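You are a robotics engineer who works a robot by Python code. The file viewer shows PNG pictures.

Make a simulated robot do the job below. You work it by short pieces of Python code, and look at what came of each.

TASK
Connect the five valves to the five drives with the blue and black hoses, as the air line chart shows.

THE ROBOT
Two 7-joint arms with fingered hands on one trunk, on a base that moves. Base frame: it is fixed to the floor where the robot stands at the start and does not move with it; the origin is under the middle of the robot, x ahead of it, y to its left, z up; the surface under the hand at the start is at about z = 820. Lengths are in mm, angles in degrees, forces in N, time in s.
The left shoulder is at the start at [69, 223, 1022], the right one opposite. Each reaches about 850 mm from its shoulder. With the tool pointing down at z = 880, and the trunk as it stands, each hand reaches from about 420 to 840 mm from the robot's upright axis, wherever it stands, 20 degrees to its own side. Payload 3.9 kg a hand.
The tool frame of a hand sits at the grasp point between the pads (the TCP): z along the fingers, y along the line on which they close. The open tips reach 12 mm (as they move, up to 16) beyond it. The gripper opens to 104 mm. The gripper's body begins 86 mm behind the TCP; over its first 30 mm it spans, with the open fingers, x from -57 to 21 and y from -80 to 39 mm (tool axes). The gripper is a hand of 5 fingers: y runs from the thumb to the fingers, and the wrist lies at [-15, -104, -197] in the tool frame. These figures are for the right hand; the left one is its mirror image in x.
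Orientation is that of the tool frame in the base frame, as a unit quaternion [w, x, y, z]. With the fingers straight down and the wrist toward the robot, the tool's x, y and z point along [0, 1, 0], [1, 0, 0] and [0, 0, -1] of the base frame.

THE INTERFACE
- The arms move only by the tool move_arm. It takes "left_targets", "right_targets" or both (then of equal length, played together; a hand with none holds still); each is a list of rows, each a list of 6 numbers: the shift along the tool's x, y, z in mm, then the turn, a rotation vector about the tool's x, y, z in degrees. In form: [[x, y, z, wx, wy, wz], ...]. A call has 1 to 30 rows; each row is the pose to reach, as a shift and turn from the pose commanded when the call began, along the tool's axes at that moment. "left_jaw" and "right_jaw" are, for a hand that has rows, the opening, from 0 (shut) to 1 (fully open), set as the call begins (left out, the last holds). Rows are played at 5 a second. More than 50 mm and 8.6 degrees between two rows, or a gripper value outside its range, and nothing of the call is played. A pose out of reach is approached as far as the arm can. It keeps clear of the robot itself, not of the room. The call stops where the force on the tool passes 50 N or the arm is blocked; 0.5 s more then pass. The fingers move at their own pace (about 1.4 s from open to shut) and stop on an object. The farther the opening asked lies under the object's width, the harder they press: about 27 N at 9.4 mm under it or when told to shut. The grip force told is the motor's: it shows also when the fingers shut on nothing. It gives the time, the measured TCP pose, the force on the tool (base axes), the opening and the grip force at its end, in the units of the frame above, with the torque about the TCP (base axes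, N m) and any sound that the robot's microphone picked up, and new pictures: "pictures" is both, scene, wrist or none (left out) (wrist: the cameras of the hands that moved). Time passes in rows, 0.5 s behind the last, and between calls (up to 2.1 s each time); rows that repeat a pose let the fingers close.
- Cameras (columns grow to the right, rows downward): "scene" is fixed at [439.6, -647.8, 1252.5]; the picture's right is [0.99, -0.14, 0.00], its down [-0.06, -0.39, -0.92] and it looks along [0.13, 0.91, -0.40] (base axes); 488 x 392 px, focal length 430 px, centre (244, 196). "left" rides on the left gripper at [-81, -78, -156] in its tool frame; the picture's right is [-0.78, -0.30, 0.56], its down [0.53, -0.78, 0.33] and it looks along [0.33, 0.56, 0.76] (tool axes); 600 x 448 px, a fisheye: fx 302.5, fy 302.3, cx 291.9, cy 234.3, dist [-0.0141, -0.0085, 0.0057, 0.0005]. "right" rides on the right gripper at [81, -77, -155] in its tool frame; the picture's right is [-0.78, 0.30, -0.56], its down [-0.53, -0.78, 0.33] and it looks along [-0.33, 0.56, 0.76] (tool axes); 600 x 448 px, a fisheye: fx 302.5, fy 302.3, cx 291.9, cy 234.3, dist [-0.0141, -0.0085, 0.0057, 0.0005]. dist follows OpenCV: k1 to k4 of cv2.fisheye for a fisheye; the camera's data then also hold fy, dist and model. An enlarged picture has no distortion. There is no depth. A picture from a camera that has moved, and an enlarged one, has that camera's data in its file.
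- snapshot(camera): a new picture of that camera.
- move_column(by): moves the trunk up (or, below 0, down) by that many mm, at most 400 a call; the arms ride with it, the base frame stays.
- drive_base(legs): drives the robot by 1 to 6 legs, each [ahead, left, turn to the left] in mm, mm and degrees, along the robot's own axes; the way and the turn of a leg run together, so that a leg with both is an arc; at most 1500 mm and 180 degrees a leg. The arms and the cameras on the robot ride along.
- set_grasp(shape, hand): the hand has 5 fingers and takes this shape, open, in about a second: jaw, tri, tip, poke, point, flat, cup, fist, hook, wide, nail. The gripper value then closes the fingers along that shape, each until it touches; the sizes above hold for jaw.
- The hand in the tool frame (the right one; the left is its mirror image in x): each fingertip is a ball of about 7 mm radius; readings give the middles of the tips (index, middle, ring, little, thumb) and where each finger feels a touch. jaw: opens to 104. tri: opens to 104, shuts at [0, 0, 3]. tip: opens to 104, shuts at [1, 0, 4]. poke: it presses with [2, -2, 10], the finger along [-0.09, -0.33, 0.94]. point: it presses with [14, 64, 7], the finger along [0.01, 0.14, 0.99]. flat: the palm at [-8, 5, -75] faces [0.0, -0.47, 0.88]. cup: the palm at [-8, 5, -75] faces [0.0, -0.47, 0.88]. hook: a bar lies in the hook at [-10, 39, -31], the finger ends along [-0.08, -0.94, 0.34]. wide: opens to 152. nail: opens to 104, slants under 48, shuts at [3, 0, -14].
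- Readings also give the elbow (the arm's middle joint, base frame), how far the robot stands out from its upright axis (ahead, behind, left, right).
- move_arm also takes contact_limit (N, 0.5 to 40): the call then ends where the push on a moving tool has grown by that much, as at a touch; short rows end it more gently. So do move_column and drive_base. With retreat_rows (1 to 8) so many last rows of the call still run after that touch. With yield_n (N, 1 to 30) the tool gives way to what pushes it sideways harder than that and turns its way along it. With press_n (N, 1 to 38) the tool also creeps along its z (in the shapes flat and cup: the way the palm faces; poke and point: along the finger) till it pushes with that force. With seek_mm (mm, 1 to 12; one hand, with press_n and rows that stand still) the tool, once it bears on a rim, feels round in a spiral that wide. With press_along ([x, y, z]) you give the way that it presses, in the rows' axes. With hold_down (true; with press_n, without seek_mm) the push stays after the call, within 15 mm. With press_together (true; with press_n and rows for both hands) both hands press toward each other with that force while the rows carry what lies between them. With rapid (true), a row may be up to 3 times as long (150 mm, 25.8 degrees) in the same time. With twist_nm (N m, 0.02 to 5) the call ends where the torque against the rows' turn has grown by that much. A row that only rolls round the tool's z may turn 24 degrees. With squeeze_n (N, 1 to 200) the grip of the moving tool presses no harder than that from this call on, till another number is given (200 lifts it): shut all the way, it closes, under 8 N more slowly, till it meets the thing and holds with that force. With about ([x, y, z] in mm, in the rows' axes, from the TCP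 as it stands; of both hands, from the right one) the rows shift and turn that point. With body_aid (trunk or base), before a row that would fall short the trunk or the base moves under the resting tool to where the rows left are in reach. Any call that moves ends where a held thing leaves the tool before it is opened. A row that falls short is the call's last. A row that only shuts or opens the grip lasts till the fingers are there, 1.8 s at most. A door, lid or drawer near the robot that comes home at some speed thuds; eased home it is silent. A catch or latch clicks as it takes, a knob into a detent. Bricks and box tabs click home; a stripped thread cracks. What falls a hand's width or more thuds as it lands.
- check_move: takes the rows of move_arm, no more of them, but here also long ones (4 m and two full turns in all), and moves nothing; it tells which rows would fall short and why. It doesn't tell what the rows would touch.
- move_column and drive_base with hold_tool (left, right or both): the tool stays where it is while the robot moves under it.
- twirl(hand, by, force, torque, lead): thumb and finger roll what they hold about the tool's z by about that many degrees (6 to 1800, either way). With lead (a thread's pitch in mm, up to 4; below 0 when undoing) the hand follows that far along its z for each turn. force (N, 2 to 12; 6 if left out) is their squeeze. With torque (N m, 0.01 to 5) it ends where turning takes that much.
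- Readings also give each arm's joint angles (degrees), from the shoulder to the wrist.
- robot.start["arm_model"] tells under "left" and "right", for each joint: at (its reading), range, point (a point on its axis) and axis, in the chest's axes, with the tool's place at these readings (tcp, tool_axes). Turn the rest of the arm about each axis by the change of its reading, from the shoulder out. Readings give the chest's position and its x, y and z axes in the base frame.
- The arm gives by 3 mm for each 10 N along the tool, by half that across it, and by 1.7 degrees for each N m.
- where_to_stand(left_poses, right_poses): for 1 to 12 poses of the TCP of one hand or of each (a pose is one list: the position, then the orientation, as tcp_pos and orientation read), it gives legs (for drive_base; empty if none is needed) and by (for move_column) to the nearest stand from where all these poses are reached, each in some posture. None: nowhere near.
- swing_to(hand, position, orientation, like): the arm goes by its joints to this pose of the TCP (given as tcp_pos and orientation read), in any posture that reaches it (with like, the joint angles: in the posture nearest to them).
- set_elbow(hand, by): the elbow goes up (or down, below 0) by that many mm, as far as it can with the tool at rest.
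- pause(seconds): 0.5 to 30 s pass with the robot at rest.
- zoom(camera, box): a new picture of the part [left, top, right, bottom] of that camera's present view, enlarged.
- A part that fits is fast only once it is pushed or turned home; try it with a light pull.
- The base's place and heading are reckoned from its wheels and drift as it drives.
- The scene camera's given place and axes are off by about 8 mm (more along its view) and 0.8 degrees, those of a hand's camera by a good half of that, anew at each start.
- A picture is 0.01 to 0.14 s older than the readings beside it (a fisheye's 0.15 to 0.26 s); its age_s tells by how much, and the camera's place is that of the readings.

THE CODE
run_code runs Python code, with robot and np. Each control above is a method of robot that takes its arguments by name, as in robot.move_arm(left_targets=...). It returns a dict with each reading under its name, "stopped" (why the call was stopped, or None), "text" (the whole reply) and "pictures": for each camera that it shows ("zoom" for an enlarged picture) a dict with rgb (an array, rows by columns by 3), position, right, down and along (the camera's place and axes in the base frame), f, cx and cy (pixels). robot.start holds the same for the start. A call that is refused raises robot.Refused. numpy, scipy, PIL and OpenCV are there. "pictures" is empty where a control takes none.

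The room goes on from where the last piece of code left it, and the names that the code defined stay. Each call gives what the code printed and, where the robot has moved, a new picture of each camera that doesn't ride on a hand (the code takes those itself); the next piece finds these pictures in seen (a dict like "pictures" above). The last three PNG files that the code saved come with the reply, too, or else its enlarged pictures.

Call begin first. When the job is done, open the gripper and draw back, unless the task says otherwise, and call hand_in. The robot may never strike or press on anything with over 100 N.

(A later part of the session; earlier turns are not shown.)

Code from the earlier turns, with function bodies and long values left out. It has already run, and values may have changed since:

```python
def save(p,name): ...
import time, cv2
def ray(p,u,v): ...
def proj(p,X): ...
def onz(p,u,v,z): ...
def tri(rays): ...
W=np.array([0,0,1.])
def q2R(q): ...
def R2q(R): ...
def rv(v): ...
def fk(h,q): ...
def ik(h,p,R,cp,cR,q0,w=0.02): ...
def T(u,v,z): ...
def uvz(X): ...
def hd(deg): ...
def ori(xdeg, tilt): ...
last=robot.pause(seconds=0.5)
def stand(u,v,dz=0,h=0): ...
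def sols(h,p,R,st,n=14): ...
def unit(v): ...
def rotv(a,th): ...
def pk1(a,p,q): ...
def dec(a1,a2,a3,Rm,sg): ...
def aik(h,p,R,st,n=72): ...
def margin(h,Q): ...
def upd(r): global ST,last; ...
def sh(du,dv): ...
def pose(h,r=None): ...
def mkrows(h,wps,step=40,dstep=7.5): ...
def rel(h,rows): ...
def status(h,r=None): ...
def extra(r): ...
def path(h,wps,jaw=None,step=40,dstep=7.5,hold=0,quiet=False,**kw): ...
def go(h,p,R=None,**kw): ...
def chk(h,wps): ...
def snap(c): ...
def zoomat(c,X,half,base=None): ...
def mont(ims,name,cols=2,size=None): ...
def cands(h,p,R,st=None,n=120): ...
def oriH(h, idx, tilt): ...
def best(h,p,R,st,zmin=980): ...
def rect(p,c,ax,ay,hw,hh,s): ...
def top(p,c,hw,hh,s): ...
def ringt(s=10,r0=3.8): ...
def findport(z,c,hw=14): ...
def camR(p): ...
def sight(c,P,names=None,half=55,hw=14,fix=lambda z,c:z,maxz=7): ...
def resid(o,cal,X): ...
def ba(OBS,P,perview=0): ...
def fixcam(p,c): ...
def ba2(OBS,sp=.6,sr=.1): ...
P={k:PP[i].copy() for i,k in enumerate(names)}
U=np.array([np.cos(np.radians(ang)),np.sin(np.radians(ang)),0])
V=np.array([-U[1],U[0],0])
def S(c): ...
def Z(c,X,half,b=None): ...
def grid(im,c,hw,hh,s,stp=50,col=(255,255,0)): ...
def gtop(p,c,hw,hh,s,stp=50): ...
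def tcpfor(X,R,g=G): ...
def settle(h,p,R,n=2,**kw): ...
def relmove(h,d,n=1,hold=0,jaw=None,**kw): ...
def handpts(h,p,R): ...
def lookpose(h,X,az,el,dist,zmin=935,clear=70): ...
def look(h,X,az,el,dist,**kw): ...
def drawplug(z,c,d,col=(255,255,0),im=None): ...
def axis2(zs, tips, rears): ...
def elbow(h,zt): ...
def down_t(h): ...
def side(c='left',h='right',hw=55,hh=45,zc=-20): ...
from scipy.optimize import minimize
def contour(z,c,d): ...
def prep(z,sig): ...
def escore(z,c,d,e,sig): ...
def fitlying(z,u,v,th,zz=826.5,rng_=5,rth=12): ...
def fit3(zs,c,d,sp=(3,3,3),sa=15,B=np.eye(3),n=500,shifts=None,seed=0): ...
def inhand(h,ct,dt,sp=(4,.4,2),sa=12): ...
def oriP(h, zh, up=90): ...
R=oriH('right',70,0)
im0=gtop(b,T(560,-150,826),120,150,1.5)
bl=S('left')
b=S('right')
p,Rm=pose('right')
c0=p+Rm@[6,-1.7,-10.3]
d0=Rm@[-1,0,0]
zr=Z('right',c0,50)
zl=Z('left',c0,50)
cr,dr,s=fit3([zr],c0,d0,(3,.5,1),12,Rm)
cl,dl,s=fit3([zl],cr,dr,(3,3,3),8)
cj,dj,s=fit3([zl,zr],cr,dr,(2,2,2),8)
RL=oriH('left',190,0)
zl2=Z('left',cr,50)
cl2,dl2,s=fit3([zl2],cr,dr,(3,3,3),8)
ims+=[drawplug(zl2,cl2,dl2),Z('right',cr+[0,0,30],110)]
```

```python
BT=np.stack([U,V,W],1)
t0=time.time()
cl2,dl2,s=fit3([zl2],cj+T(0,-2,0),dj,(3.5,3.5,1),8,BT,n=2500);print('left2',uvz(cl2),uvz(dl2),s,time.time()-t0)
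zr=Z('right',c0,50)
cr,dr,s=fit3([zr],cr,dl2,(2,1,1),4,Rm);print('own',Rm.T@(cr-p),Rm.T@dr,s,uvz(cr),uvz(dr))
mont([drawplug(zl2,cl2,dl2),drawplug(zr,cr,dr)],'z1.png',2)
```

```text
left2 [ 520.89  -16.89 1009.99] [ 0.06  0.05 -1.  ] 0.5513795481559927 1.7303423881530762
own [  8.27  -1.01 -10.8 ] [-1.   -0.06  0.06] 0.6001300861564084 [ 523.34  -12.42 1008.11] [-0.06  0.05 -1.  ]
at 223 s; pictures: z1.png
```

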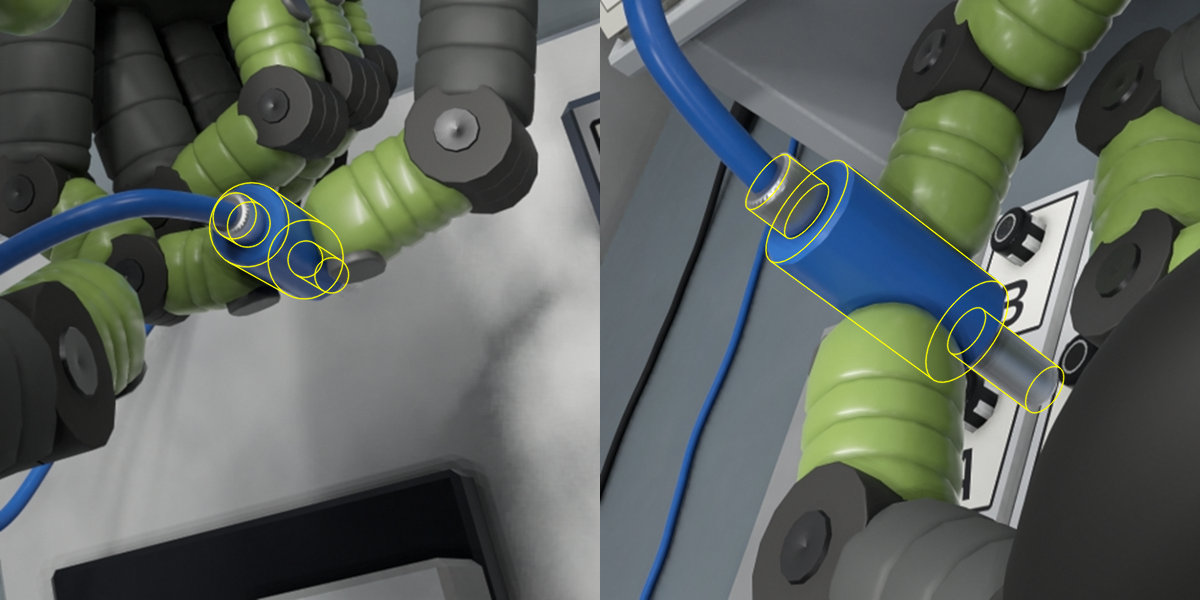

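```python
GT=np.array([0,.5,3.5])
Xg=T(521.2,-17.4,1015.5)
relmove('left',[0,0,0],1,hold=2,jaw=.25)
settle('left',tcpfor(Xg,RL,GT)+[0,0,25],RL,step=15);print(status('left'))
go('left',tcpfor(Xg,RL,GT),RL,step=3,contact_limit=3);print(status('left'),last['left_fingertips']);print(status('right'))
zl=Z('left',Xg,50);zr=Z('right',Xg,80)
mont([zl,zr,Z('scene',Xg,40)],'z1.png',3,500)
```

```text
>> right_touch: [[6.0, 4.1, -13.8], -, -, -, [5.1, -8.0, -14.7]]
   >> right_touch: [[5.3, 3.8, -14.7], -, -, -, [4.8, -7.8, -14.6]]
   >> right_touch: [[5.5, 4.7, -13.5], -, -, -, [4.5, -8.1, -14.8]]
   >> right_touch: [[6.0, 4.2, -13.8], -, -, -, [5.1, -8.0, -15.0]]
left uvz=[ 521.7  -16.1 1044.3] F=[-0.2  0.4 -0.7] open=26.8 grip=0.0 q=[ 86.  18. -60.  78.  91. -81. -23.] elb=[ 344.  305. 1121.] stop=None
   >> right_touch: [[6.3, 4.2, -13.8], -, -, -, [5.0, -8.1, -15.2]]
left uvz=[ 521.3  -15.9 1018.9] F=[0.6 0.8 1. ] open=26.8 grip=0.1 q=[ 83.  18. -61.  79.  90. -78. -24.] elb=[ 340.  310. 1103.] stop=None [[-7.5, 19.4, 4.4], [9.1, 20.2, 3.8], [25.2, -6.6, -54.8], [35.8, -8.5, -62.2], [-0.2, -21.1, 3.1]]
right uvz=[ 524.1   -2.1 1000.6] F=[-1.  -0.2 -0.1] open=6.2 grip=14.2 q=[ 51.  42. -64. 103.  38.  -2. 112.] elb=[ 226. -430.  987.] stop=None
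at 230 s; pictures: scene, z1.png
```

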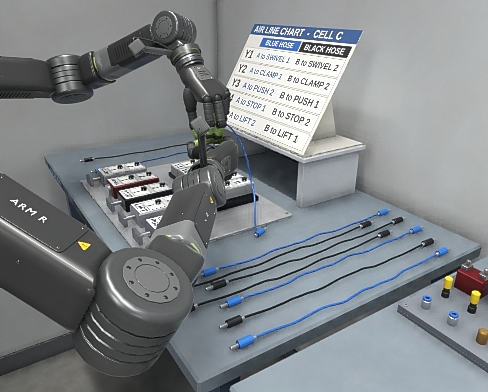

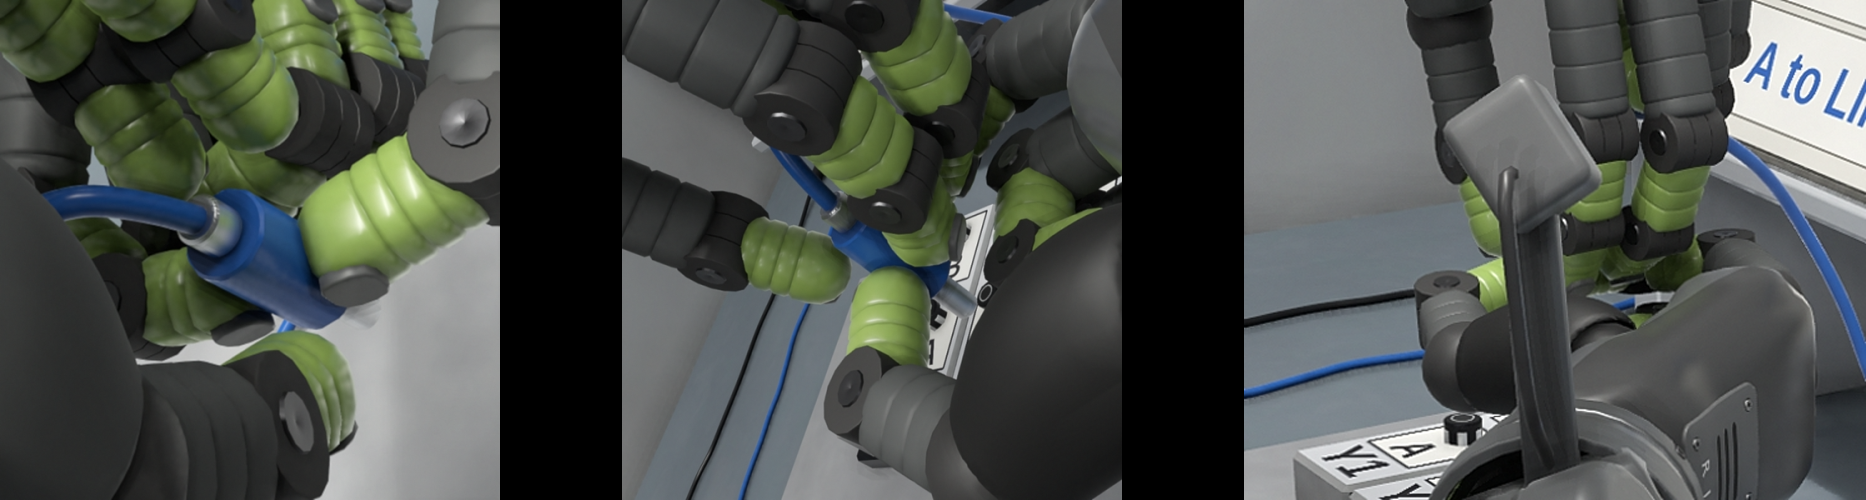

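```python
relmove('left',[0,0,0],1,hold=7,jaw=0,squeeze_n=9);print(status('left'),last['left_fingertips']);print(status('right'),last['right_fingertips'])
zl=Z('left',Xg,50);zr=Z('right',Xg,60)
mont([zl,zr],'z1.png',3,500)
```

```text
>> left_touch: [[-6.1, 5.9, 3.7], [10.1, 7.3, 8.5], -, -, [-1.1, -5.1, 4.9]] | right_touch: [[6.0, 6.0, -15.3], -, -, -, [5.4, -7.0, -15.8]]
left uvz=[ 521.3  -15.9 1019.3] F=[-0.3 -0.3  0.6] open=4.9 grip=6.0 q=[ 83.  18. -61.  79.  90. -79. -24.] elb=[ 340.  310. 1103.] stop=None [[-8.6, 8.6, 4.3], [9.0, 10.1, 4.7], [24.9, -5.3, -66.0], [37.6, -5.5, -71.2], [-0.1, -9.8, 3.3]]
right uvz=[ 524.2   -2.  1000.5] F=[ 0.   0.4 -0.6] open=6.2 grip=13.8 q=[ 52.  42. -64. 103.  38.  -2. 112.] elb=[ 226. -430.  987.] stop=None [[5.9, 8.6, -13.8], [-7.2, -1.9, -58.7], [-25.2, -4.6, -64.9], [-36.7, -6.4, -70.0], [4.8, -12.3, -16.0]]
at 234 s; pictures: scene, z1.png
```

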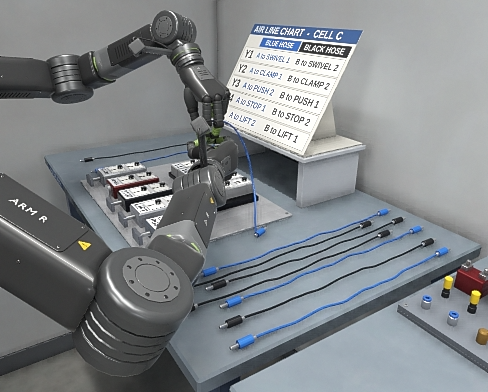

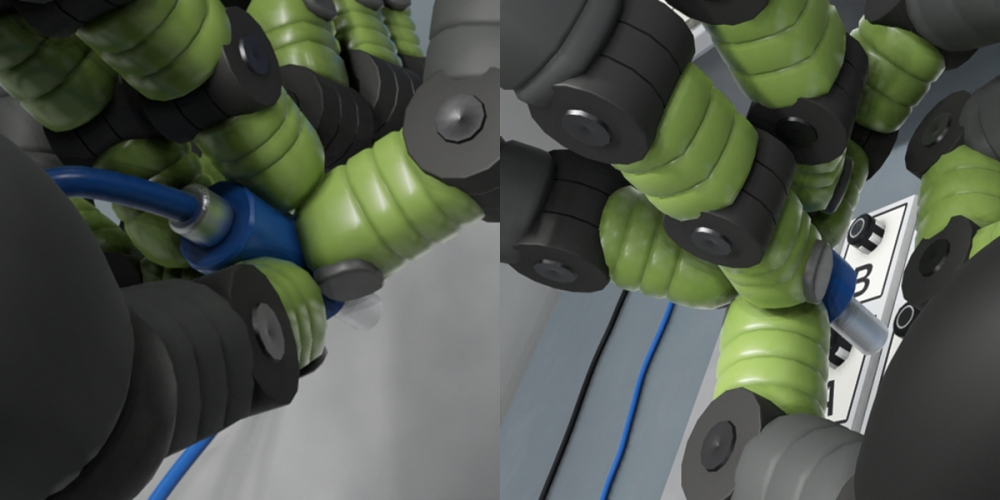

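```python
relmove('right',[0,0,0],1,hold=4,jaw=.25);print(status('left'),last['left_fingertips'])
relmove('right',T(0,-40,-14),4);print(status('left'),last['left_fingertips'])
zl=Z('left',Xg,50);zr=Z('right',Xg,60)
mont([zl,zr],'z1.png',3,500)
```

```text
>> left_touch: [[-5.3, 6.2, 4.8], [4.6, 5.6, 3.0], -, -, [-0.2, -4.2, 4.1]]
left uvz=[ 521.4  -15.8 1018.9] F=[ 0.1 -0.1  0.2] open=5.2 grip=6.6 q=[ 83.  18. -61.  79.  90. -78. -24.] elb=[ 340.  310. 1103.] stop=None [[-8.6, 8.6, 4.3], [9.0, 9.7, 4.0], [24.8, -3.8, -65.7], [37.6, -5.5, -71.2], [-0.1, -9.8, 3.3]]
   >> left_touch: [[-4.9, 6.4, 4.0], [5.1, 5.4, 2.8], -, -, [-1.1, -3.5, 2.5]]
left uvz=[ 521.3  -16.2 1018.9] F=[0.7 0.1 0.1] open=5.1 grip=6.8 q=[ 83.  18. -61.  79.  90. -78. -24.] elb=[ 340.  310. 1103.] stop=None [[-8.6, 8.6, 4.3], [9.0, 9.7, 4.0], [24.8, -3.8, -65.7], [37.6, -5.5, -71.2], [-0.1, -9.8, 3.3]]
at 238 s; pictures: scene, z1.png
```

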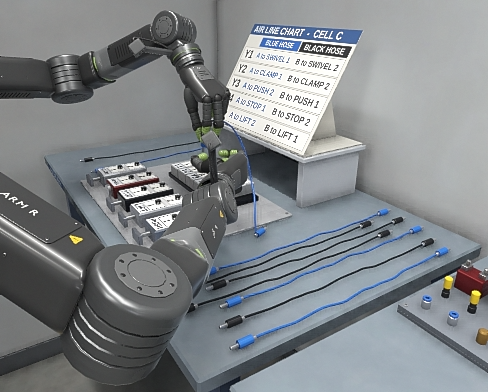

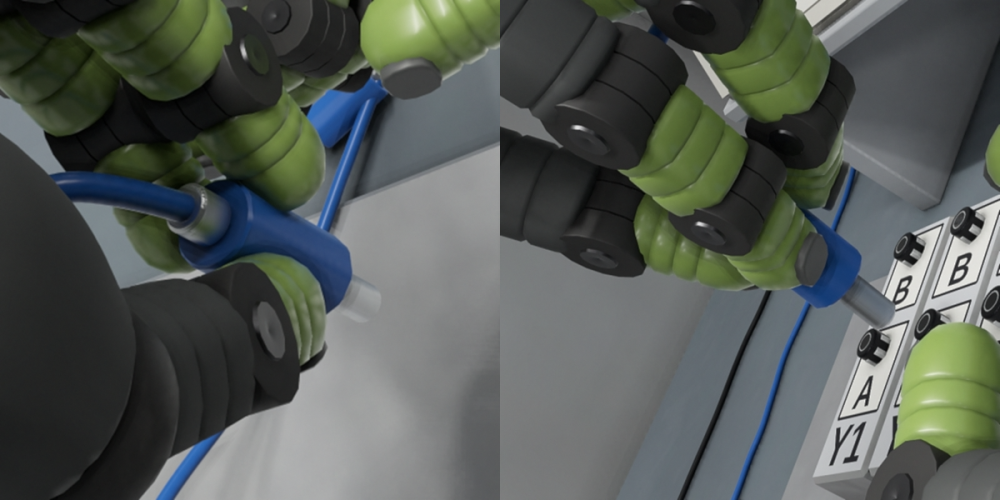

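```python
def fit2(za,zb,c,d,sp=(2,2,3),sa=8,so=2.5,n=500):
    # za: own camera; zb: other camera with a free shift across its view
    rg=np.random.default_rng(1);d=unit(d);e1=unit(np.cross(d,[.31,.52,.8]));e2=np.cross(d,e1)
    vb=unit(c-zb['position']);o1=unit(np.cross(vb,W));o2=np.cross(vb,o1)
    sg=np.r_[sp,sa,sa,so,so]
    def un(x): return c+x[:3],unit(d+np.radians(x[3])*e1+np.radians(x[4])*e2),x[5]*o1+x[6]*o2
    def f(x,e,s):
        cc,dd,o=un(x);return -.5*(escore(za,cc,dd,e,s)+escore(zb,cc+o,dd,e,s))+.002*((x/sg)**2).sum()
    ca,da,sa_=fit3([za],c,d,sp,sa,n=n*2);cb,db,sb=fit3([zb],c,d,np.array(sp)+1,sa,n=n*2)
    na=unit(np.cross(da,ca-za['position']));nb=unit(np.cross(db,cb-zb['position']))
    A=np.array([na,nb,.1*e1,.1*e2]);dd=unit(d+np.array([e1,e2]).T@np.linalg.lstsq(A@np.array([e1,e2]).T,-A@d,rcond=None)[0])
    bst=None
    for c_,d_ in((ca,dd),(ca,da),(c,dd)):
        x=np.r_[c_-c,np.degrees(d_@e1/(d_@d)),np.degrees(d_@e2/(d_@d)),(cb-c_)@o1,(cb-c_)@o2]
        for e,s in((.8,2.),(.35,1.),(.35,1.)):
            r=minimize(f,x,args=(e,s),method='Nelder-Mead',options=dict(initial_simplex=x+np.vstack([np.zeros(7),np.diag([.7,.7,.7,3,3,.7,.7])]),xatol=.05,fatol=1e-4));x=r.x
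        if bst is None or r.fun<bst.fun:bst=r
    cc,dd,o=un(bst.x);return cc,dd,o,escore(za,cc,dd,.35,1.),escore(zb,cc+o,dd,.35,1.)
OTH={'left':'right','right':'left'}
def held(h,ct=(0,.5,10),dt=(0,0,1),sa=8):
    p,Rm=pose(h);c=p+Rm@np.array(ct,float);za=Z(h,c,50);zb=Z(OTH[h],c,50)
    c,d,o,s1,s2=fit2(za,zb,c,Rm@np.array(dt,float),(1,1,3),sa)
    ct,dt=Rm.T@(c-p),Rm.T@d
    print('held c',ct,'d',dt,'tip',ct+24.5*dt,'off',uvz(o),'scores %.2f %.2f'%(s1,s2))
    return ct,dt,[drawplug(za,c,d),drawplug(zb,c+o,d)]
ct,dt,ims=held('left')
relmove('left',[0,0,0],1,hold=5,jaw=0,squeeze_n=20);print(status('left'),last['left_fingertips'])
ct,dt,i2=held('left',ct,dt)
mont(ims+i2,'z1.png',2,450)
```

```text
held c [0.63 1.01 9.53] d [-0.05 -0.09  0.99] tip [-0.65 -1.14 33.9 ] off [0.3  0.45 1.68] scores 0.45 0.49
   >> left_touch: [[-5.0, 6.3, 2.4], [4.8, 5.6, 2.8], -, -, [0.5, -3.8, 2.0]]
left uvz=[ 521.3  -16.1 1018.9] F=[-0.1 -0.1  0.1] open=5.8 grip=14.3 q=[ 83.  18. -61.  79.  90. -78. -24.] elb=[ 340.  310. 1103.] stop=None [[-7.2, 8.6, 3.2], [8.4, 8.2, 2.1], [24.8, -3.8, -65.7], [37.6, -5.5, -71.2], [0.3, -8.9, 1.6]]
held c [0.09 0.91 7.88] d [-0.04 -0.13  0.99] tip [-1.01 -2.29 32.14] off [ 0.4  -0.08  0.3 ] scores 0.47 0.50
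at 240 s; pictures: scene, z1.png
```

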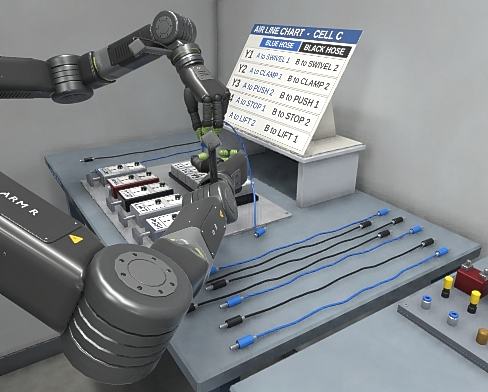

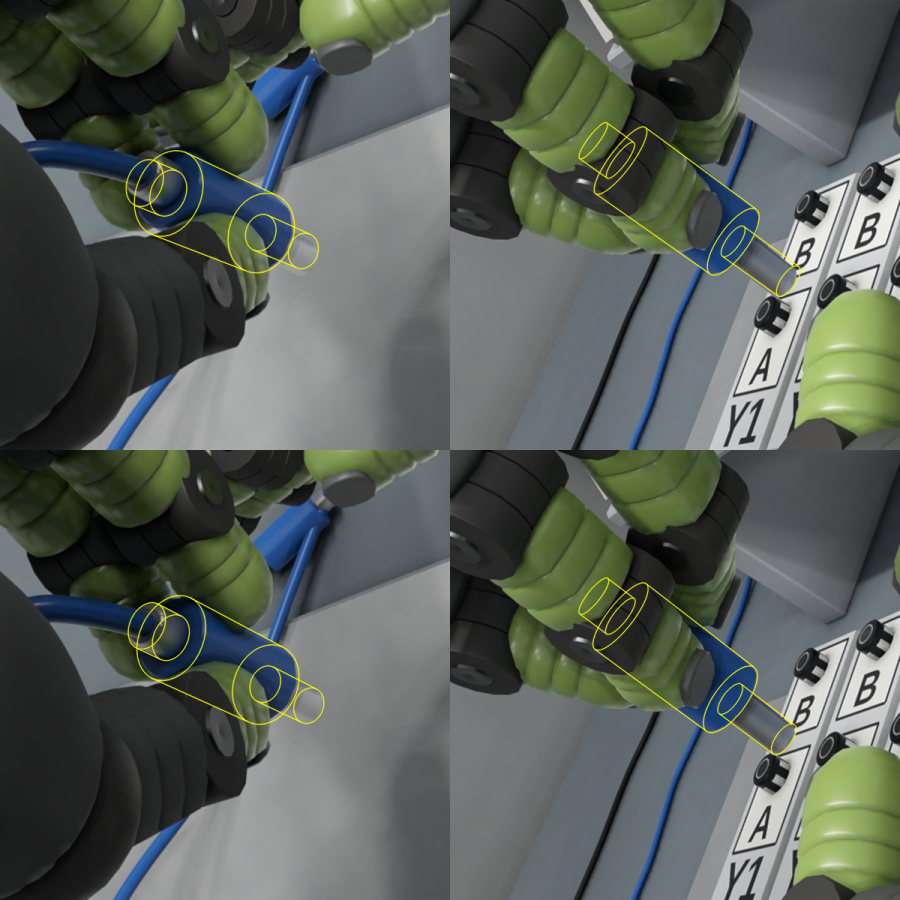

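```python
def uprightR(h,idx,dt):
    R0=oriH(h,idx,0);a=np.cross(dt,[0,0,1.]);s=np.linalg.norm(a)
    return R0@(rotv(a/s,np.arctan2(s,dt[2])) if s>1e-6 else np.eye(3))
path('right',[(T(470,-120,1010),oriP('right',90,60)),(T(450,-170,1030),oriH('right',100,-20))],step=25);print(status('right'));print(elbow('right',1130))
K='Y5A';RL=uprightR('left',208,dt);tip=ct+24.5*dt
path('left',[(P[K]+[0,0,90]-RL@tip,RL)],step=20);settle('left',P[K]+[0,0,14]-RL@tip,RL,step=20);print(status('left'))
look('right',P[K]+[0,0,10],245,22,270)
b=S('right');bl=S('left')
mont([bl,b,Z('left',P[K]+[0,0,10],50,bl),Z('right',P[K]+[0,0,10],50,b)],'z1.png',2,450)
```

```text
>> left_touch: [[-4.9, 5.7, 3.0], [5.2, 5.7, 3.5], -, -, [0.5, -4.2, 2.7]]
right uvz=[ 449.4 -171.3 1027.9] F=[0.7 0.  0.1] open=26.4 grip=0.2 q=[ 139.   57. -134.  122.   89.  -38.   61.] elb=[ 166. -493. 1275.] stop=None
1135.7
   >> left_touch: [[-5.2, 5.9, 3.4], [4.5, 4.6, 3.3], -, -, [1.0, -3.9, 3.3]]
   >> left_touch: [[-5.0, 5.8, 3.1], [6.2, 5.9, 3.4], -, -, [0.7, -3.7, 3.4]]
   >> left_touch: [[-5.5, 4.8, 2.9], [4.4, 4.4, 3.2], -, -, [-0.4, -4.2, 3.3]]
   >> left_touch: [[-4.6, 5.2, 3.3], [5.3, 4.7, 3.6], -, -, [0.3, -4.3, 2.8]]
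left uvz=[610.1  46.5 923.6] F=[-0.1  0.1  0.9] open=5.7 grip=13.7 q=[ 71.  24. -60.  72.  80. -61. -26.] elb=[ 316.  343. 1050.] stop=None
   >> left_touch: [[-4.2, 5.1, 3.2], [5.2, 4.9, 3.2], -, -, [-0.2, -3.5, 2.6]]
right uvz=[ 674.1 -102.5  945.6] F=[-0.2  0.6 -0.2] open=26.4 grip=0.0 q=[ 83.  34. -84.  81.  73. -36. -67.] elb=[ 305. -389. 1105.] stop=None
at 252 s; pictures: scene, z1.png
```

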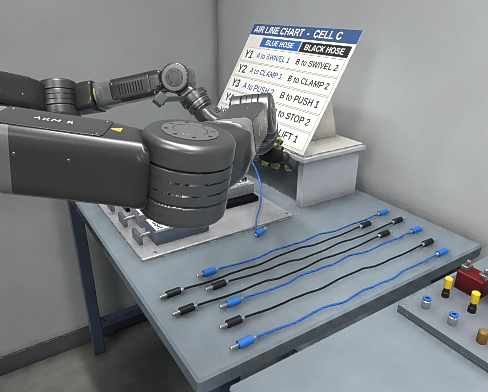

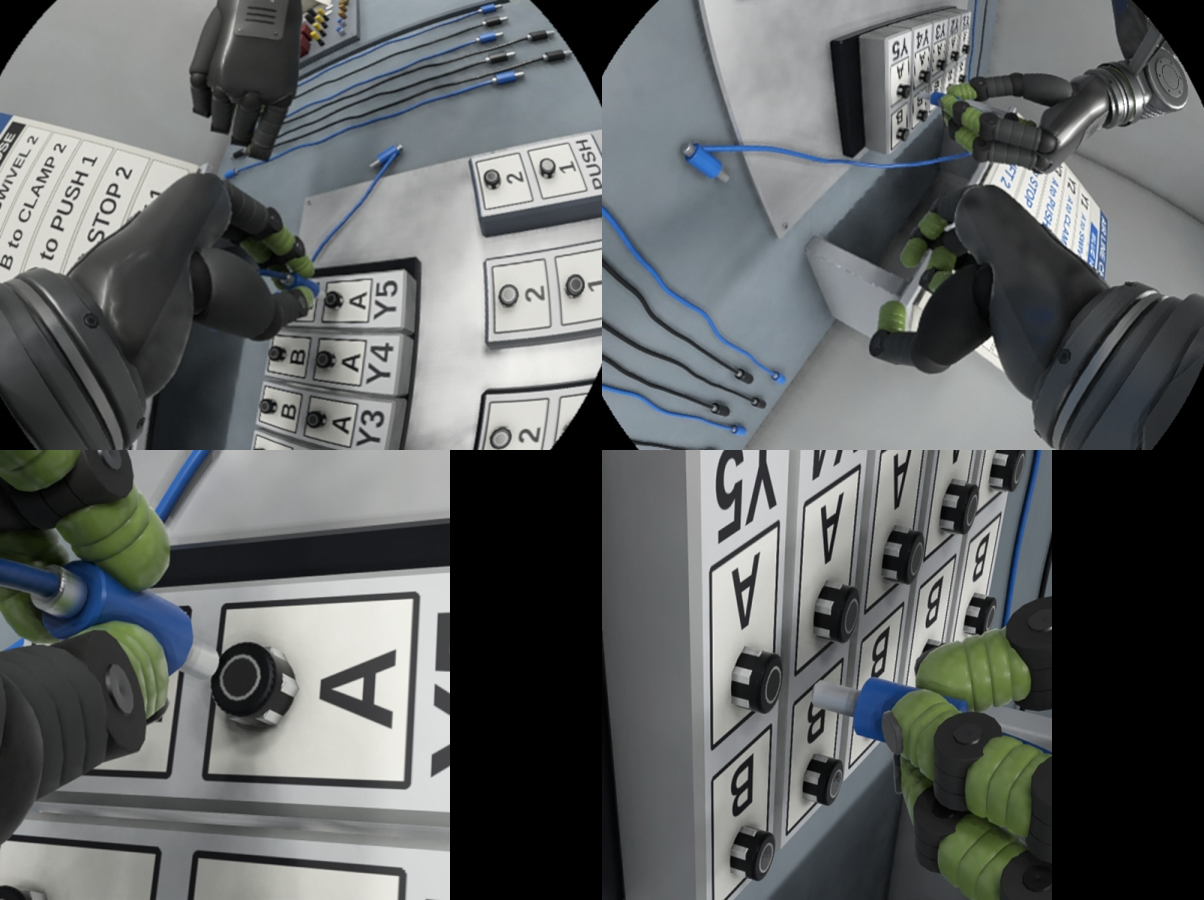

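```python
def reg(z,K,hw=12):
    X,s=findport(z,P[K],hw)
    if X is None or s<.45: return z,None,s
    z=dict(z);z['position']=z['position']+(P[K]-X);return z,X-P[K],s
def drawport(z,K,im):
    th=np.linspace(0,2*np.pi,40);cv2.polylines(im,[np.round(proj(z,P[K]+3.8*(np.cos(th)[:,None]*U+np.sin(th)[:,None]*V))*8).astype(np.int32)],False,(255,0,0),1,cv2.LINE_AA,3)
    cv2.polylines(im,[np.round(proj(z,np.array([P[K],P[K]+[0,0,45]]))*8).astype(np.int32)],False,(255,0,0),1,cv2.LINE_AA,3);return im
def aim(h,K,ct,dt,sa=5):
    p,Rm=pose(h);c=p+Rm@ct;X=P[K]+[0,0,18]
    za,oa,s1=reg(Z(h,X,50),K);zb,ob,s2=reg(Z(OTH[h],X,50),K)
    if oa is None: oa=np.zeros(3)
    c,d,o,e1,e2=fit2(za,zb,c-oa,Rm@dt,(1,1,1.5),sa,so=1.5)
    # final offset from the two lateral readings
    A=[];b=[]
    for z,cc in((za,c),(zb,c+o)):
        n=unit(np.cross(W,P[K]-z['position']));A.append(n[:2]);b.append((cc+24.5*d-P[K])@n)
    A=np.array(A);t0=(c+24.5*d-P[K])
    off=t0[:2]+np.linalg.lstsq(np.vstack([A,.25*np.eye(2)]),np.r_[np.array(b)-A@t0[:2],0,0],rcond=None)[0]
    off=np.r_[off,t0[2]]
    print('aim tip off',uvz(off),'own',uvz(t0),'tilt',np.degrees(uvz(d)[:2]),'port',None if oa is None else uvz(oa)[:2],None if ob is None else uvz(ob)[:2],'sc %.2f %.2f %.2f %.2f'%(s1,s2,e1,e2))
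    return off,d,Rm.T@(c+oa-p),Rm.T@d,[drawport(za,K,drawplug(za,c,d)),drawport(zb,K,drawplug(zb,c+o,d))]
off,d,ct2,dt2,ims=aim('left',K,ct,dt);print(ct2,dt2)
mont(ims,'z1.png',2)
```

```text
aim tip off [-0.46  1.02 13.02] own [-1.72  1.56 13.02] tilt [-1.05  0.2 ] port [1.43 0.04] [-3.66 -4.07] sc 0.92 0.94 0.52 0.50
[0.84 0.22 8.33] [-0.06 -0.14  0.99]
at 252 s; pictures: z1.png
```

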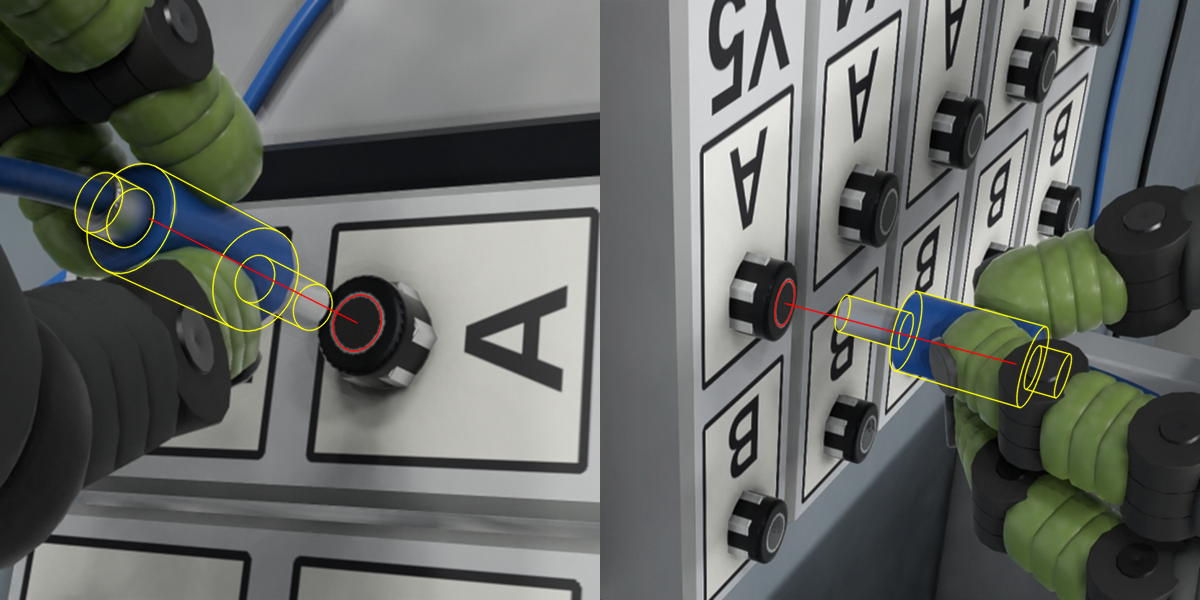

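```python
import builtins
def extra(r,touch=False):
    out=[]
    for l in r['text'].split('\n'):
        k=l.split(':')[0]
        if any(k.endswith(s) for s in('_tcp_pos','_orientation','_force','_mean force','_ft_torque','_opening','_shape','_fingertips','_joint angles','_elbow')) or k in('time','trunk travel left (down, up)','robot x, y, heading','stands out','chest position','chest axes') or 'joints allow' in k: continue
        if k.endswith('_touch') and not touch: continue
        out.append(l.replace('; the commanded pose now lies on the row\'s line, as far along as the tool got','').replace('the force on the tool changed by as much as was asked','contact'))
    return ' | '.join(out)
def status(h,r=None):
    r=r or last;p,R=pose(h,r)
    return '%s uvz=%s F=%s open=%s grip=%s q=%s elb=%s%s'%(h,uvz(p).round(1),uvz(np.array(r.get(h+'_mean force',r[h+'_force']))).round(1),r[h+'_opening'],r[h+'_grip_force'],np.round(r[h+'_joint angles']).astype(int),uvz(np.array(r[h+'_elbow'])).round().astype(int),' STOP' if r['stopped'] else '')
relmove('left',-off+[0,0,4],3);print(status('left'))
off,d,ct2,dt2,ims=aim('left',K,ct,dt);print(ct2,dt2)
mont(ims,'z1.png',2,450)
```

```text
left uvz=[610.2  45.2 912.6] F=[0.9 0.4 0. ] open=5.7 grip=14.0 q=[ 70  24 -60  72  79 -60 -26] elb=[ 315  339 1044]
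aim tip off [-0.75 -0.18  3.45] own [-0.25 -0.39  3.45] tilt [-1.01  0.26] port [0. 0.] [-1.93 -1.18] sc 0.35 0.86 0.56 0.55
[0.76 0.57 6.94] [-0.06 -0.14  0.99]
at 253 s; pictures: scene, z1.png
```

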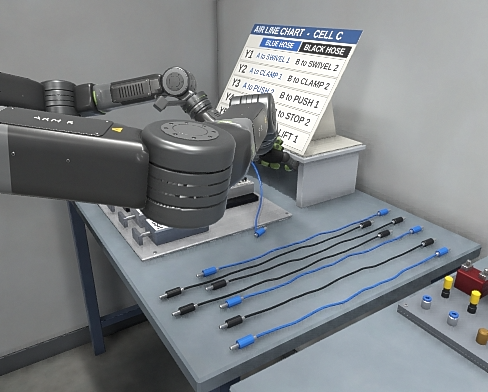

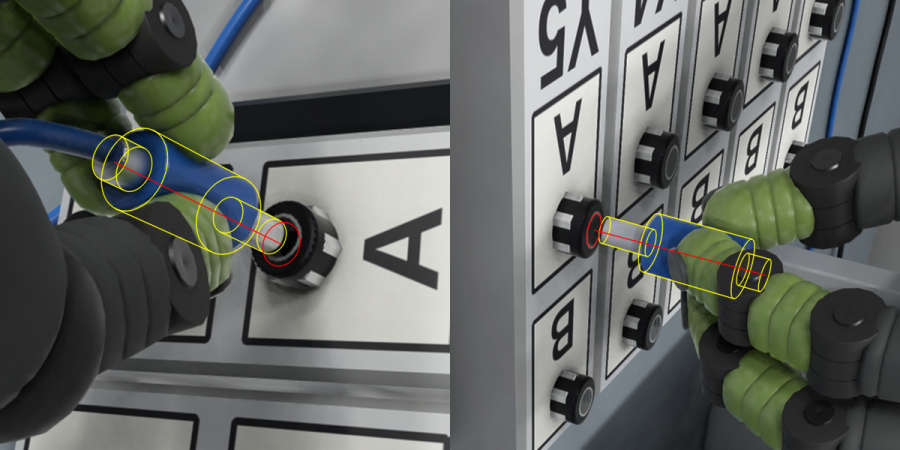

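```python
relmove('left',T(.4,0,-3),2,contact_limit=4);print(status('left'))
for i in range(7):
    relmove('left',T(0,0,-2),2,hold=2,contact_limit=6);print(status('left'))
    if last['stopped'] or last['left_force'][2]>6: break
X=P[K]+[0,0,12]
mont([Z('left',X,50),Z('right',X,50)],'z1.png',2,500)
```

```text
left uvz=[610.3  46.3 911.1] F=[ 0.5  0.1 -0.9] open=5.7 grip=14.4 q=[ 70  24 -60  72  79 -60 -26] elb=[ 312  338 1042]
left uvz=[610.9  45.3 908.9] F=[-0.3  0.7  1. ] open=5.8 grip=14.2 q=[ 70  24 -60  72  79 -60 -26] elb=[ 313  337 1045]
left uvz=[611.6  45.6 907.5] F=[0.1 0.9 3.4] open=5.1 grip=19.9 q=[ 70  24 -60  71  79 -59 -27] elb=[ 312  337 1045]
left uvz=[611.6  46.3 906.5] F=[1.1 1.  4.4] open=4.4 grip=20.0 q=[ 70  24 -60  71  79 -59 -27] elb=[ 312  338 1041]
left uvz=[611.   47.  904.9] F=[0.6 0.9 4.7] open=4.4 grip=20.0 q=[ 70  24 -60  71  79 -59 -27] elb=[ 311  337 1041]
left uvz=[611.4  45.8 902.5] F=[1.2 1.4 6.3] open=4.5 grip=19.9 q=[ 70  24 -61  71  80 -58 -27] elb=[ 313  340 1044]
at 260 s; pictures: scene, z1.png
```

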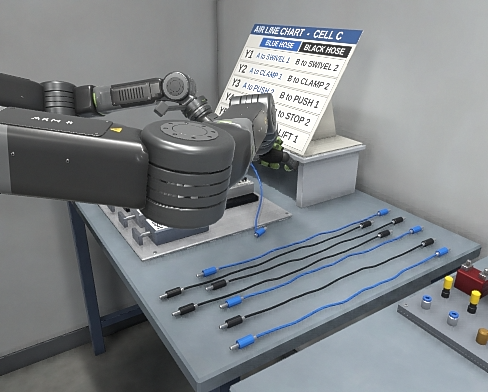

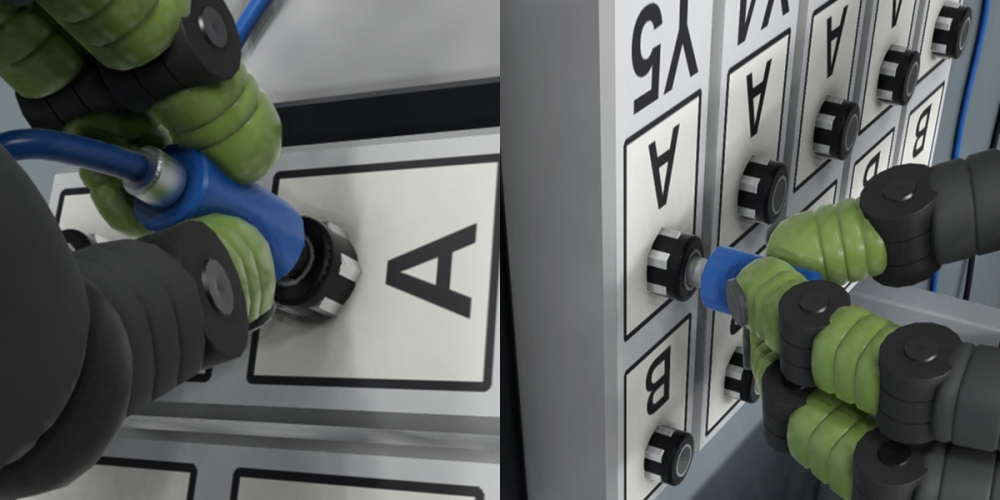

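```python
for i in range(8):
    relmove('left',T(0,0,-1.5),2,hold=2,contact_limit=8);print(status('left'),last['left_fingertips'][0],last['left_fingertips'][4])
    if 'click' in last['text'] or last['left_force'][2]>17: break
mont([Z('left',X,50),Z('right',X,50)],'z1.png',2,500)
```

```text
left uvz=[611.6  45.8 902.2] F=[0.2 1.7 7.3] open=4.5 grip=20.5 q=[ 70  24 -61  71  80 -58 -27] elb=[ 313  340 1044] [-10.3, 8.2, 2.9] [-1.4, -8.1, 1.3]
left uvz=[611.7  45.6 902.9] F=[0.6 1.  9.1] open=4.5 grip=19.9 q=[ 70  24 -61  71  80 -58 -27] elb=[ 312  341 1045] [-10.3, 8.2, 2.9] [-1.4, -8.1, 1.3]
left uvz=[610.3  44.7 902.3] F=[ 1.5  1.4 10.5] open=4.6 grip=19.8 q=[ 70  24 -61  71  80 -58 -27] elb=[ 312  340 1043] [-10.3, 8.2, 2.9] [-1.4, -8.1, 1.3]
left uvz=[610.3  44.8 901.9] F=[ 1.1  1.2 11.6] open=4.6 grip=20.0 q=[ 70  24 -61  71  80 -58 -27] elb=[ 311  339 1042] [-10.3, 8.2, 2.9] [-1.4, -8.1, 1.3]
left uvz=[611.7  46.  902. ] F=[ 0.7  2.  13.1] open=4.7 grip=19.8 q=[ 70  24 -61  71  80 -58 -27] elb=[ 311  339 1042] [-10.3, 8.2, 2.9] [-1.4, -8.1, 1.3]
   >> heard: snap
left uvz=[613.1  45.7 898.1] F=[-0.6  2.6 11. ] open=4.6 grip=20.2 q=[ 70  24 -61  71  80 -57 -27] elb=[ 309  337 1034] [-10.3, 8.2, 2.9] [-1.4, -8.1, 1.3]
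left uvz=[613.1  45.6 897.9] F=[-1.2  3.2 12.6] open=4.7 grip=19.7 q=[ 70  24 -61  71  80 -57 -27] elb=[ 316  337 1039] [-10.3, 8.2, 2.9] [-1.4, -8.1, 1.3]
left uvz=[612.9  45.7 897.9] F=[ 1.   3.7 14.5] open=5.1 grip=20.1 q=[ 70  24 -61  71  80 -57 -27] elb=[ 311  341 1040] [-10.3, 8.2, 2.9] [-1.4, -8.1, 1.3]
at 268 s; pictures: scene, z1.png
```

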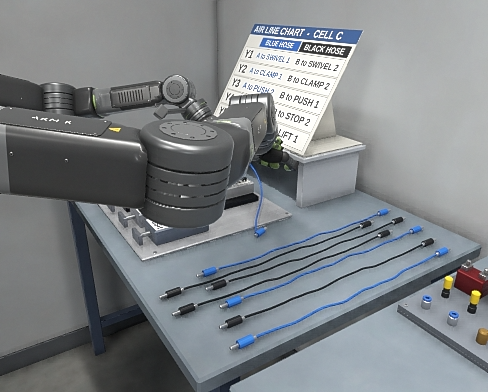

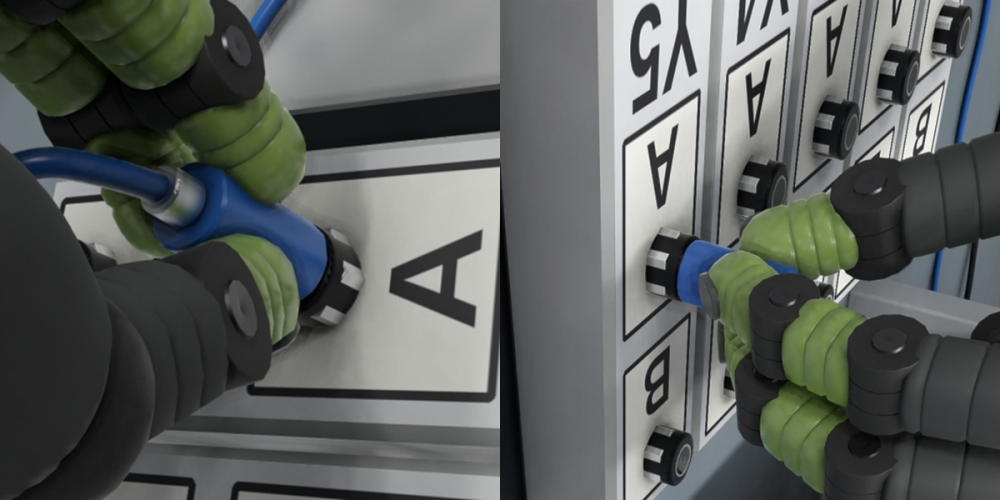

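```python
for i in range(12):
    fz=last.get('left_mean force',last['left_force'])[2]
    relmove('left',T(0,0,4 if fz>6 else 1.5),2,hold=2);print(status('left'))
    if last['left_mean force'][2]<-3.5: break
i1=Z('right',X,50)
relmove('left',T(0,0,-1.5),1,hold=4,jaw=.22);print(status('left'))
relmove('left',T(0,0,30),4);print(status('left'))
relmove('left',T(0,30,70),5);print(status('left'))
b=S('right')
mont([i1,Z('right',X,50,b),b,S('left')],'z1.png',2,450)
```

```text
left uvz=[612.9  45.7 898.1] F=[0.1 3.  8.6] open=4.7 grip=19.5 q=[ 70  24 -61  71  80 -58 -27] elb=[ 311  341 1040]
left uvz=[612.6  45.9 898.5] F=[3.2 1.7 2.9] open=4.5 grip=20.2 q=[ 70  24 -61  72  79 -58 -27] elb=[ 313  342 1041]
left uvz=[612.2  46.  897.9] F=[2.3 1.8 1.4] open=4.4 grip=19.8 q=[ 70  24 -61  71  79 -58 -27] elb=[ 313  342 1041]
left uvz=[609.9  45.7 898.4] F=[ 0.3  1.3 -1. ] open=4.0 grip=14.3 q=[ 70  24 -61  71  80 -58 -27] elb=[ 313  342 1041]
left uvz=[611.6  47.1 899.6] F=[-0.8  0.2 -3.6] open=2.0 grip=19.7 q=[ 70  24 -61  71  80 -58 -27] elb=[ 312  336 1038]
left uvz=[611.3  46.1 899.1] F=[0.1 1.  0.1] open=23.3 grip=0.2 q=[ 70  24 -61  71  80 -58 -27] elb=[ 314  338 1041]
left uvz=[610.9  46.3 928.4] F=[ 0.1 -0.6  0.3] open=23.2 grip=0.0 q=[ 72  24 -60  72  80 -61 -25] elb=[ 312  340 1053]
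left uvz=[611.3  76.1 998.7] F=[-0.3 -0.3 -0.5] open=23.2 grip=0.1 q=[ 78  27 -56  73  84 -68 -25] elb=[ 318  355 1087]
at 277 s; pictures: scene, z1.png
```

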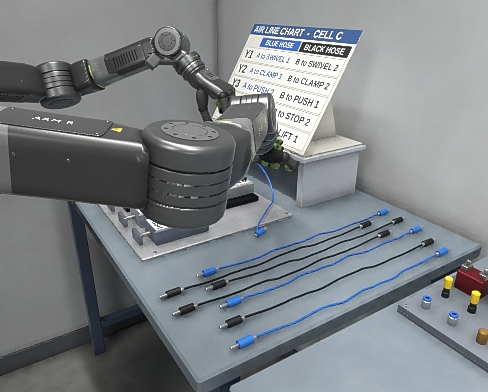

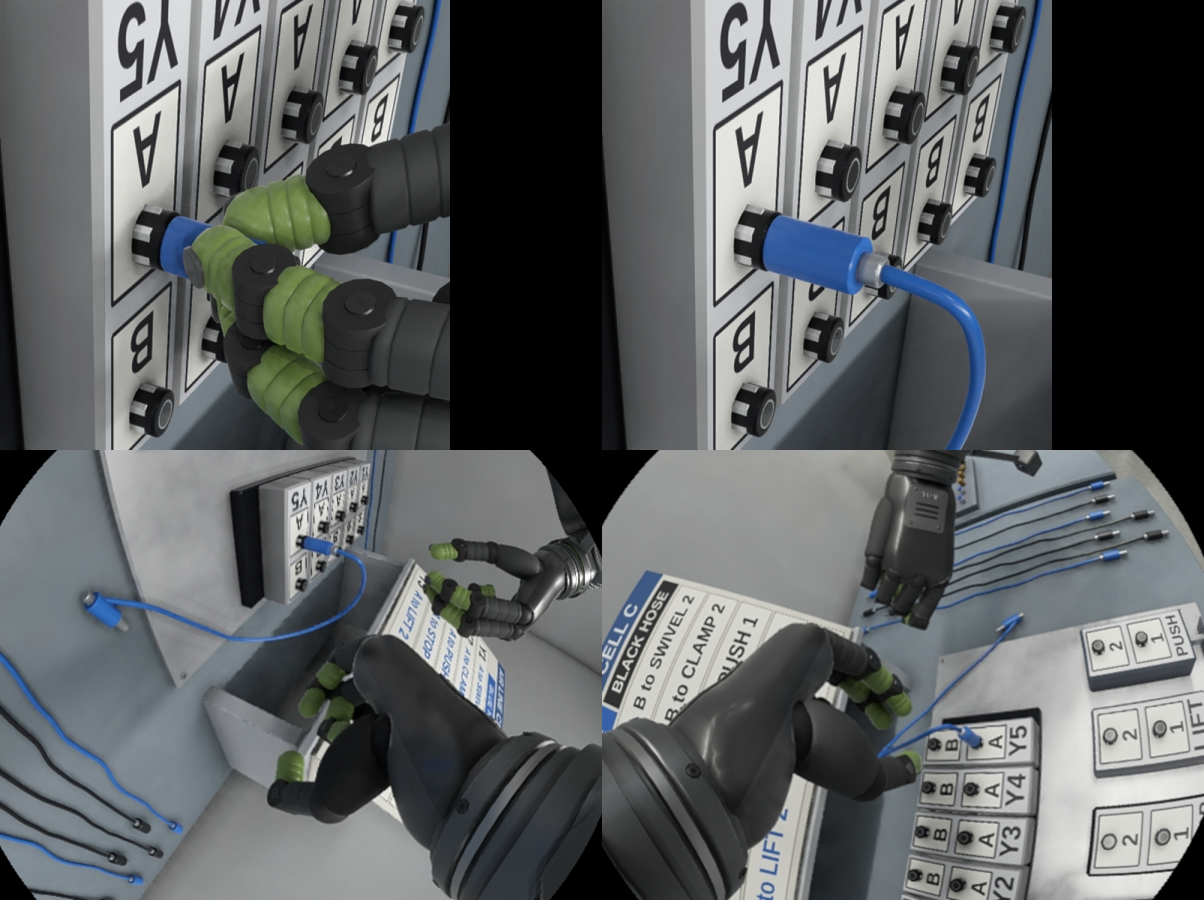

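```python
go('left',T(500,230,1060),oriH('left',210,0))
path('right',[(T(600,-200,1000),oriH('right',160,0)),(T(600,-200,930),oriH('right',160,0))]);print(status('right'))
b=S('right');Xs=T(600,-130,826.5)
z=Z('right',Xs,70,b)
mont([gtop(b,T(600,-100,826),170,170,1.75),gtop(z,Xs,50,50,6,10),Z('scene',Xs,42)],'z1.png',3)
```

```text
right uvz=[ 598.6 -199.8  929.9] F=[ 0.  -0.2  0.2] open=26.4 grip=0.0 q=[ 85  39 -78  64 109 -68 -50] elb=[ 295 -414 1117]
at 282 s; pictures: scene, z1.png
```

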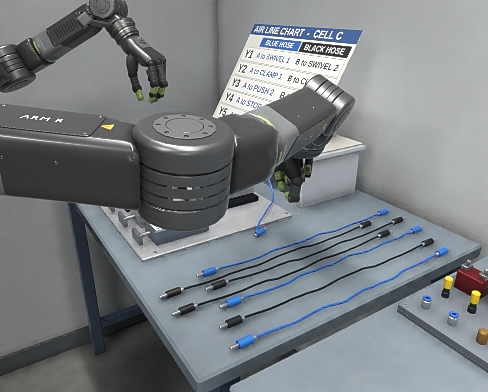

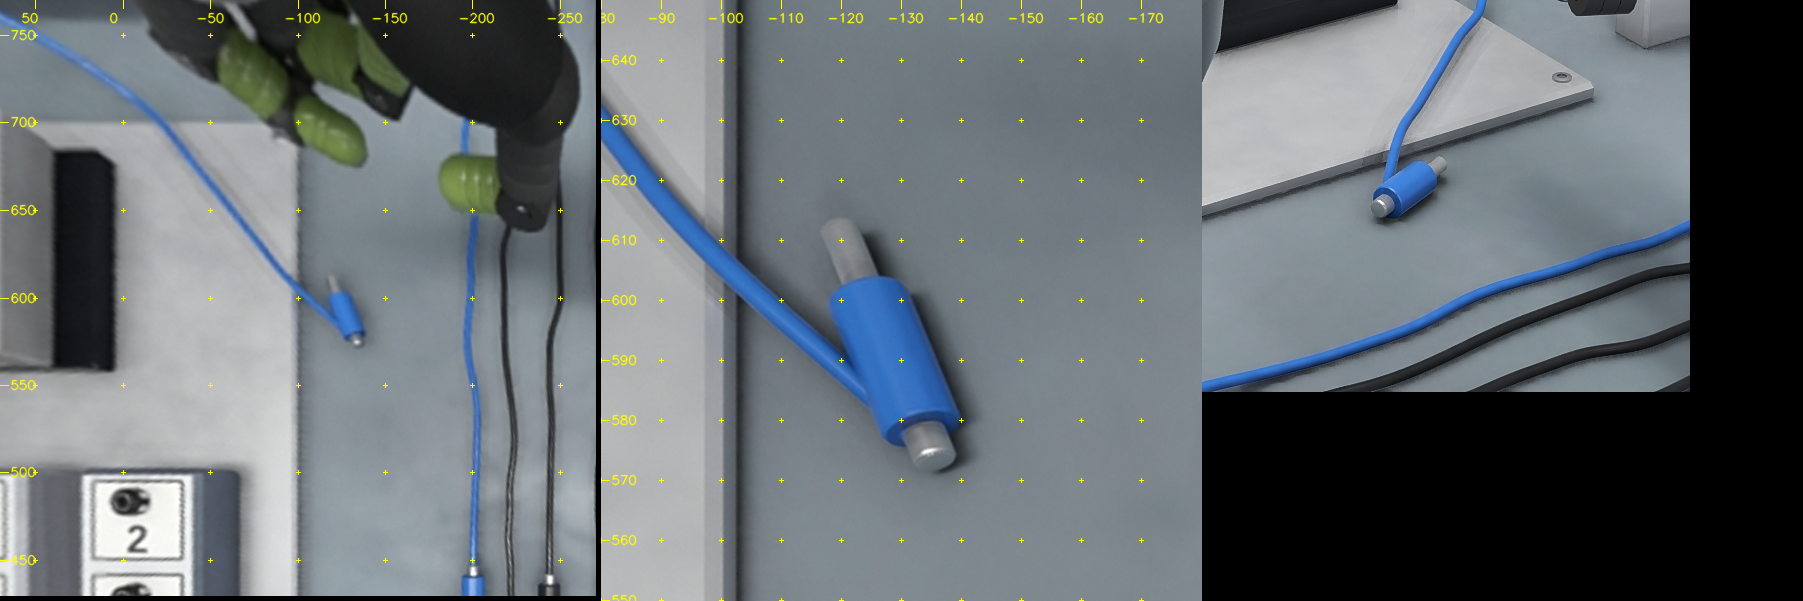

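```python
def shape(h,s,jaw=None):
    if last[h+'_shape']!=s: upd(robot.set_grasp(shape=s,hand=h))
    if jaw is not None: relmove(h,[0,0,0],1,hold=5,jaw=jaw)
def locate(h,x,zz=826.5,rng_=5,rth=12,half=55):
    z=Z(h,T(x[0],x[1],zz),half);y,s=fitlying(z,*x,zz=zz,rng_=rng_,rth=rth)
    print('plug',y.round(1),'score %.2f'%s);return y,s,drawplug(z,T(y[0],y[1],zz),hd(y[2]))
GP=np.array([.3,-.3,3.3])
def drag(h,x,idx,tos,zz=826.5,along=0,jaw=.2):
    # slide a lying plug; tos: list of (u,v,index heading)
    R=oriH(h,idx,0);Xg=T(x[0],x[1],zz+3)+along*hd(x[2])
    settle(h,tcpfor(Xg,R,GP)+[0,0,22],R,step=25,jaw=jaw,n=1)
    x,s,im=locate(h,x,zz,3.75,6);Xg=T(x[0],x[1],zz+3)+along*hd(x[2])
    go(h,tcpfor(Xg,R,GP)+[0,0,6],R,step=8,contact_limit=3)
    if not last['stopped']: go(h,tcpfor(Xg,R,GP)+[0,0,-5],R,step=1.5,contact_limit=2)
    print(status(h))
    relmove(h,[0,0,.3],1,hold=6,jaw=0,squeeze_n=3);print(status(h))
    zc=pose(h)[0][2]
    wps=[]
    for u,v,i in tos:
        Ri=oriH(h,i,0);q=tcpfor(T(u,v,0),Ri,GP);q[2]=zc;wps.append((q,Ri))
    path(h,wps,step=5,dstep=5,contact_limit=8);print(status(h))
    relmove(h,[0,0,1],1,hold=3,jaw=jaw);relmove(h,[0,0,35],2)
    return im
x,s,im0=locate('right',(590,-129,20))
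shape('right','tip',.2)
im1=drag('right',x,195,[(578,-143,160),(565,-148,115)])
b=S('right');Xs=T(565,-148,826.5);z=Z('right',Xs,70,b)
mont([im0,im1,gtop(z,Xs,50,50,6,10)],'z1.png',3,500)
```

```text
plug [ 589.5 -128.9   22.7] score 0.57
plug [ 586.2 -127.3   22.4] score 0.67
   >> stopped in row 7 (right hand): contact
right uvz=[ 585.4 -127.1  833.2] F=[ 0.1 -0.1  0.6] open=19.4 grip=0.1 q=[ 78  17 -76  37 111 -83 -91] elb=[ 333 -300 1070] STOP
right uvz=[ 585.3 -127.2  833.7] F=[0.  0.3 0.6] open=2.0 grip=3.0 q=[ 78  18 -76  37 111 -82 -91] elb=[ 334 -301 1070]
right uvz=[ 564.9 -147.6  833.6] F=[-0.7  0.6  0.5] open=2.0 grip=3.4 q=[ 76  42 -86  93  56 -51  35] elb=[ 274 -425 1073]
at 299 s; pictures: scene, z1.png
```

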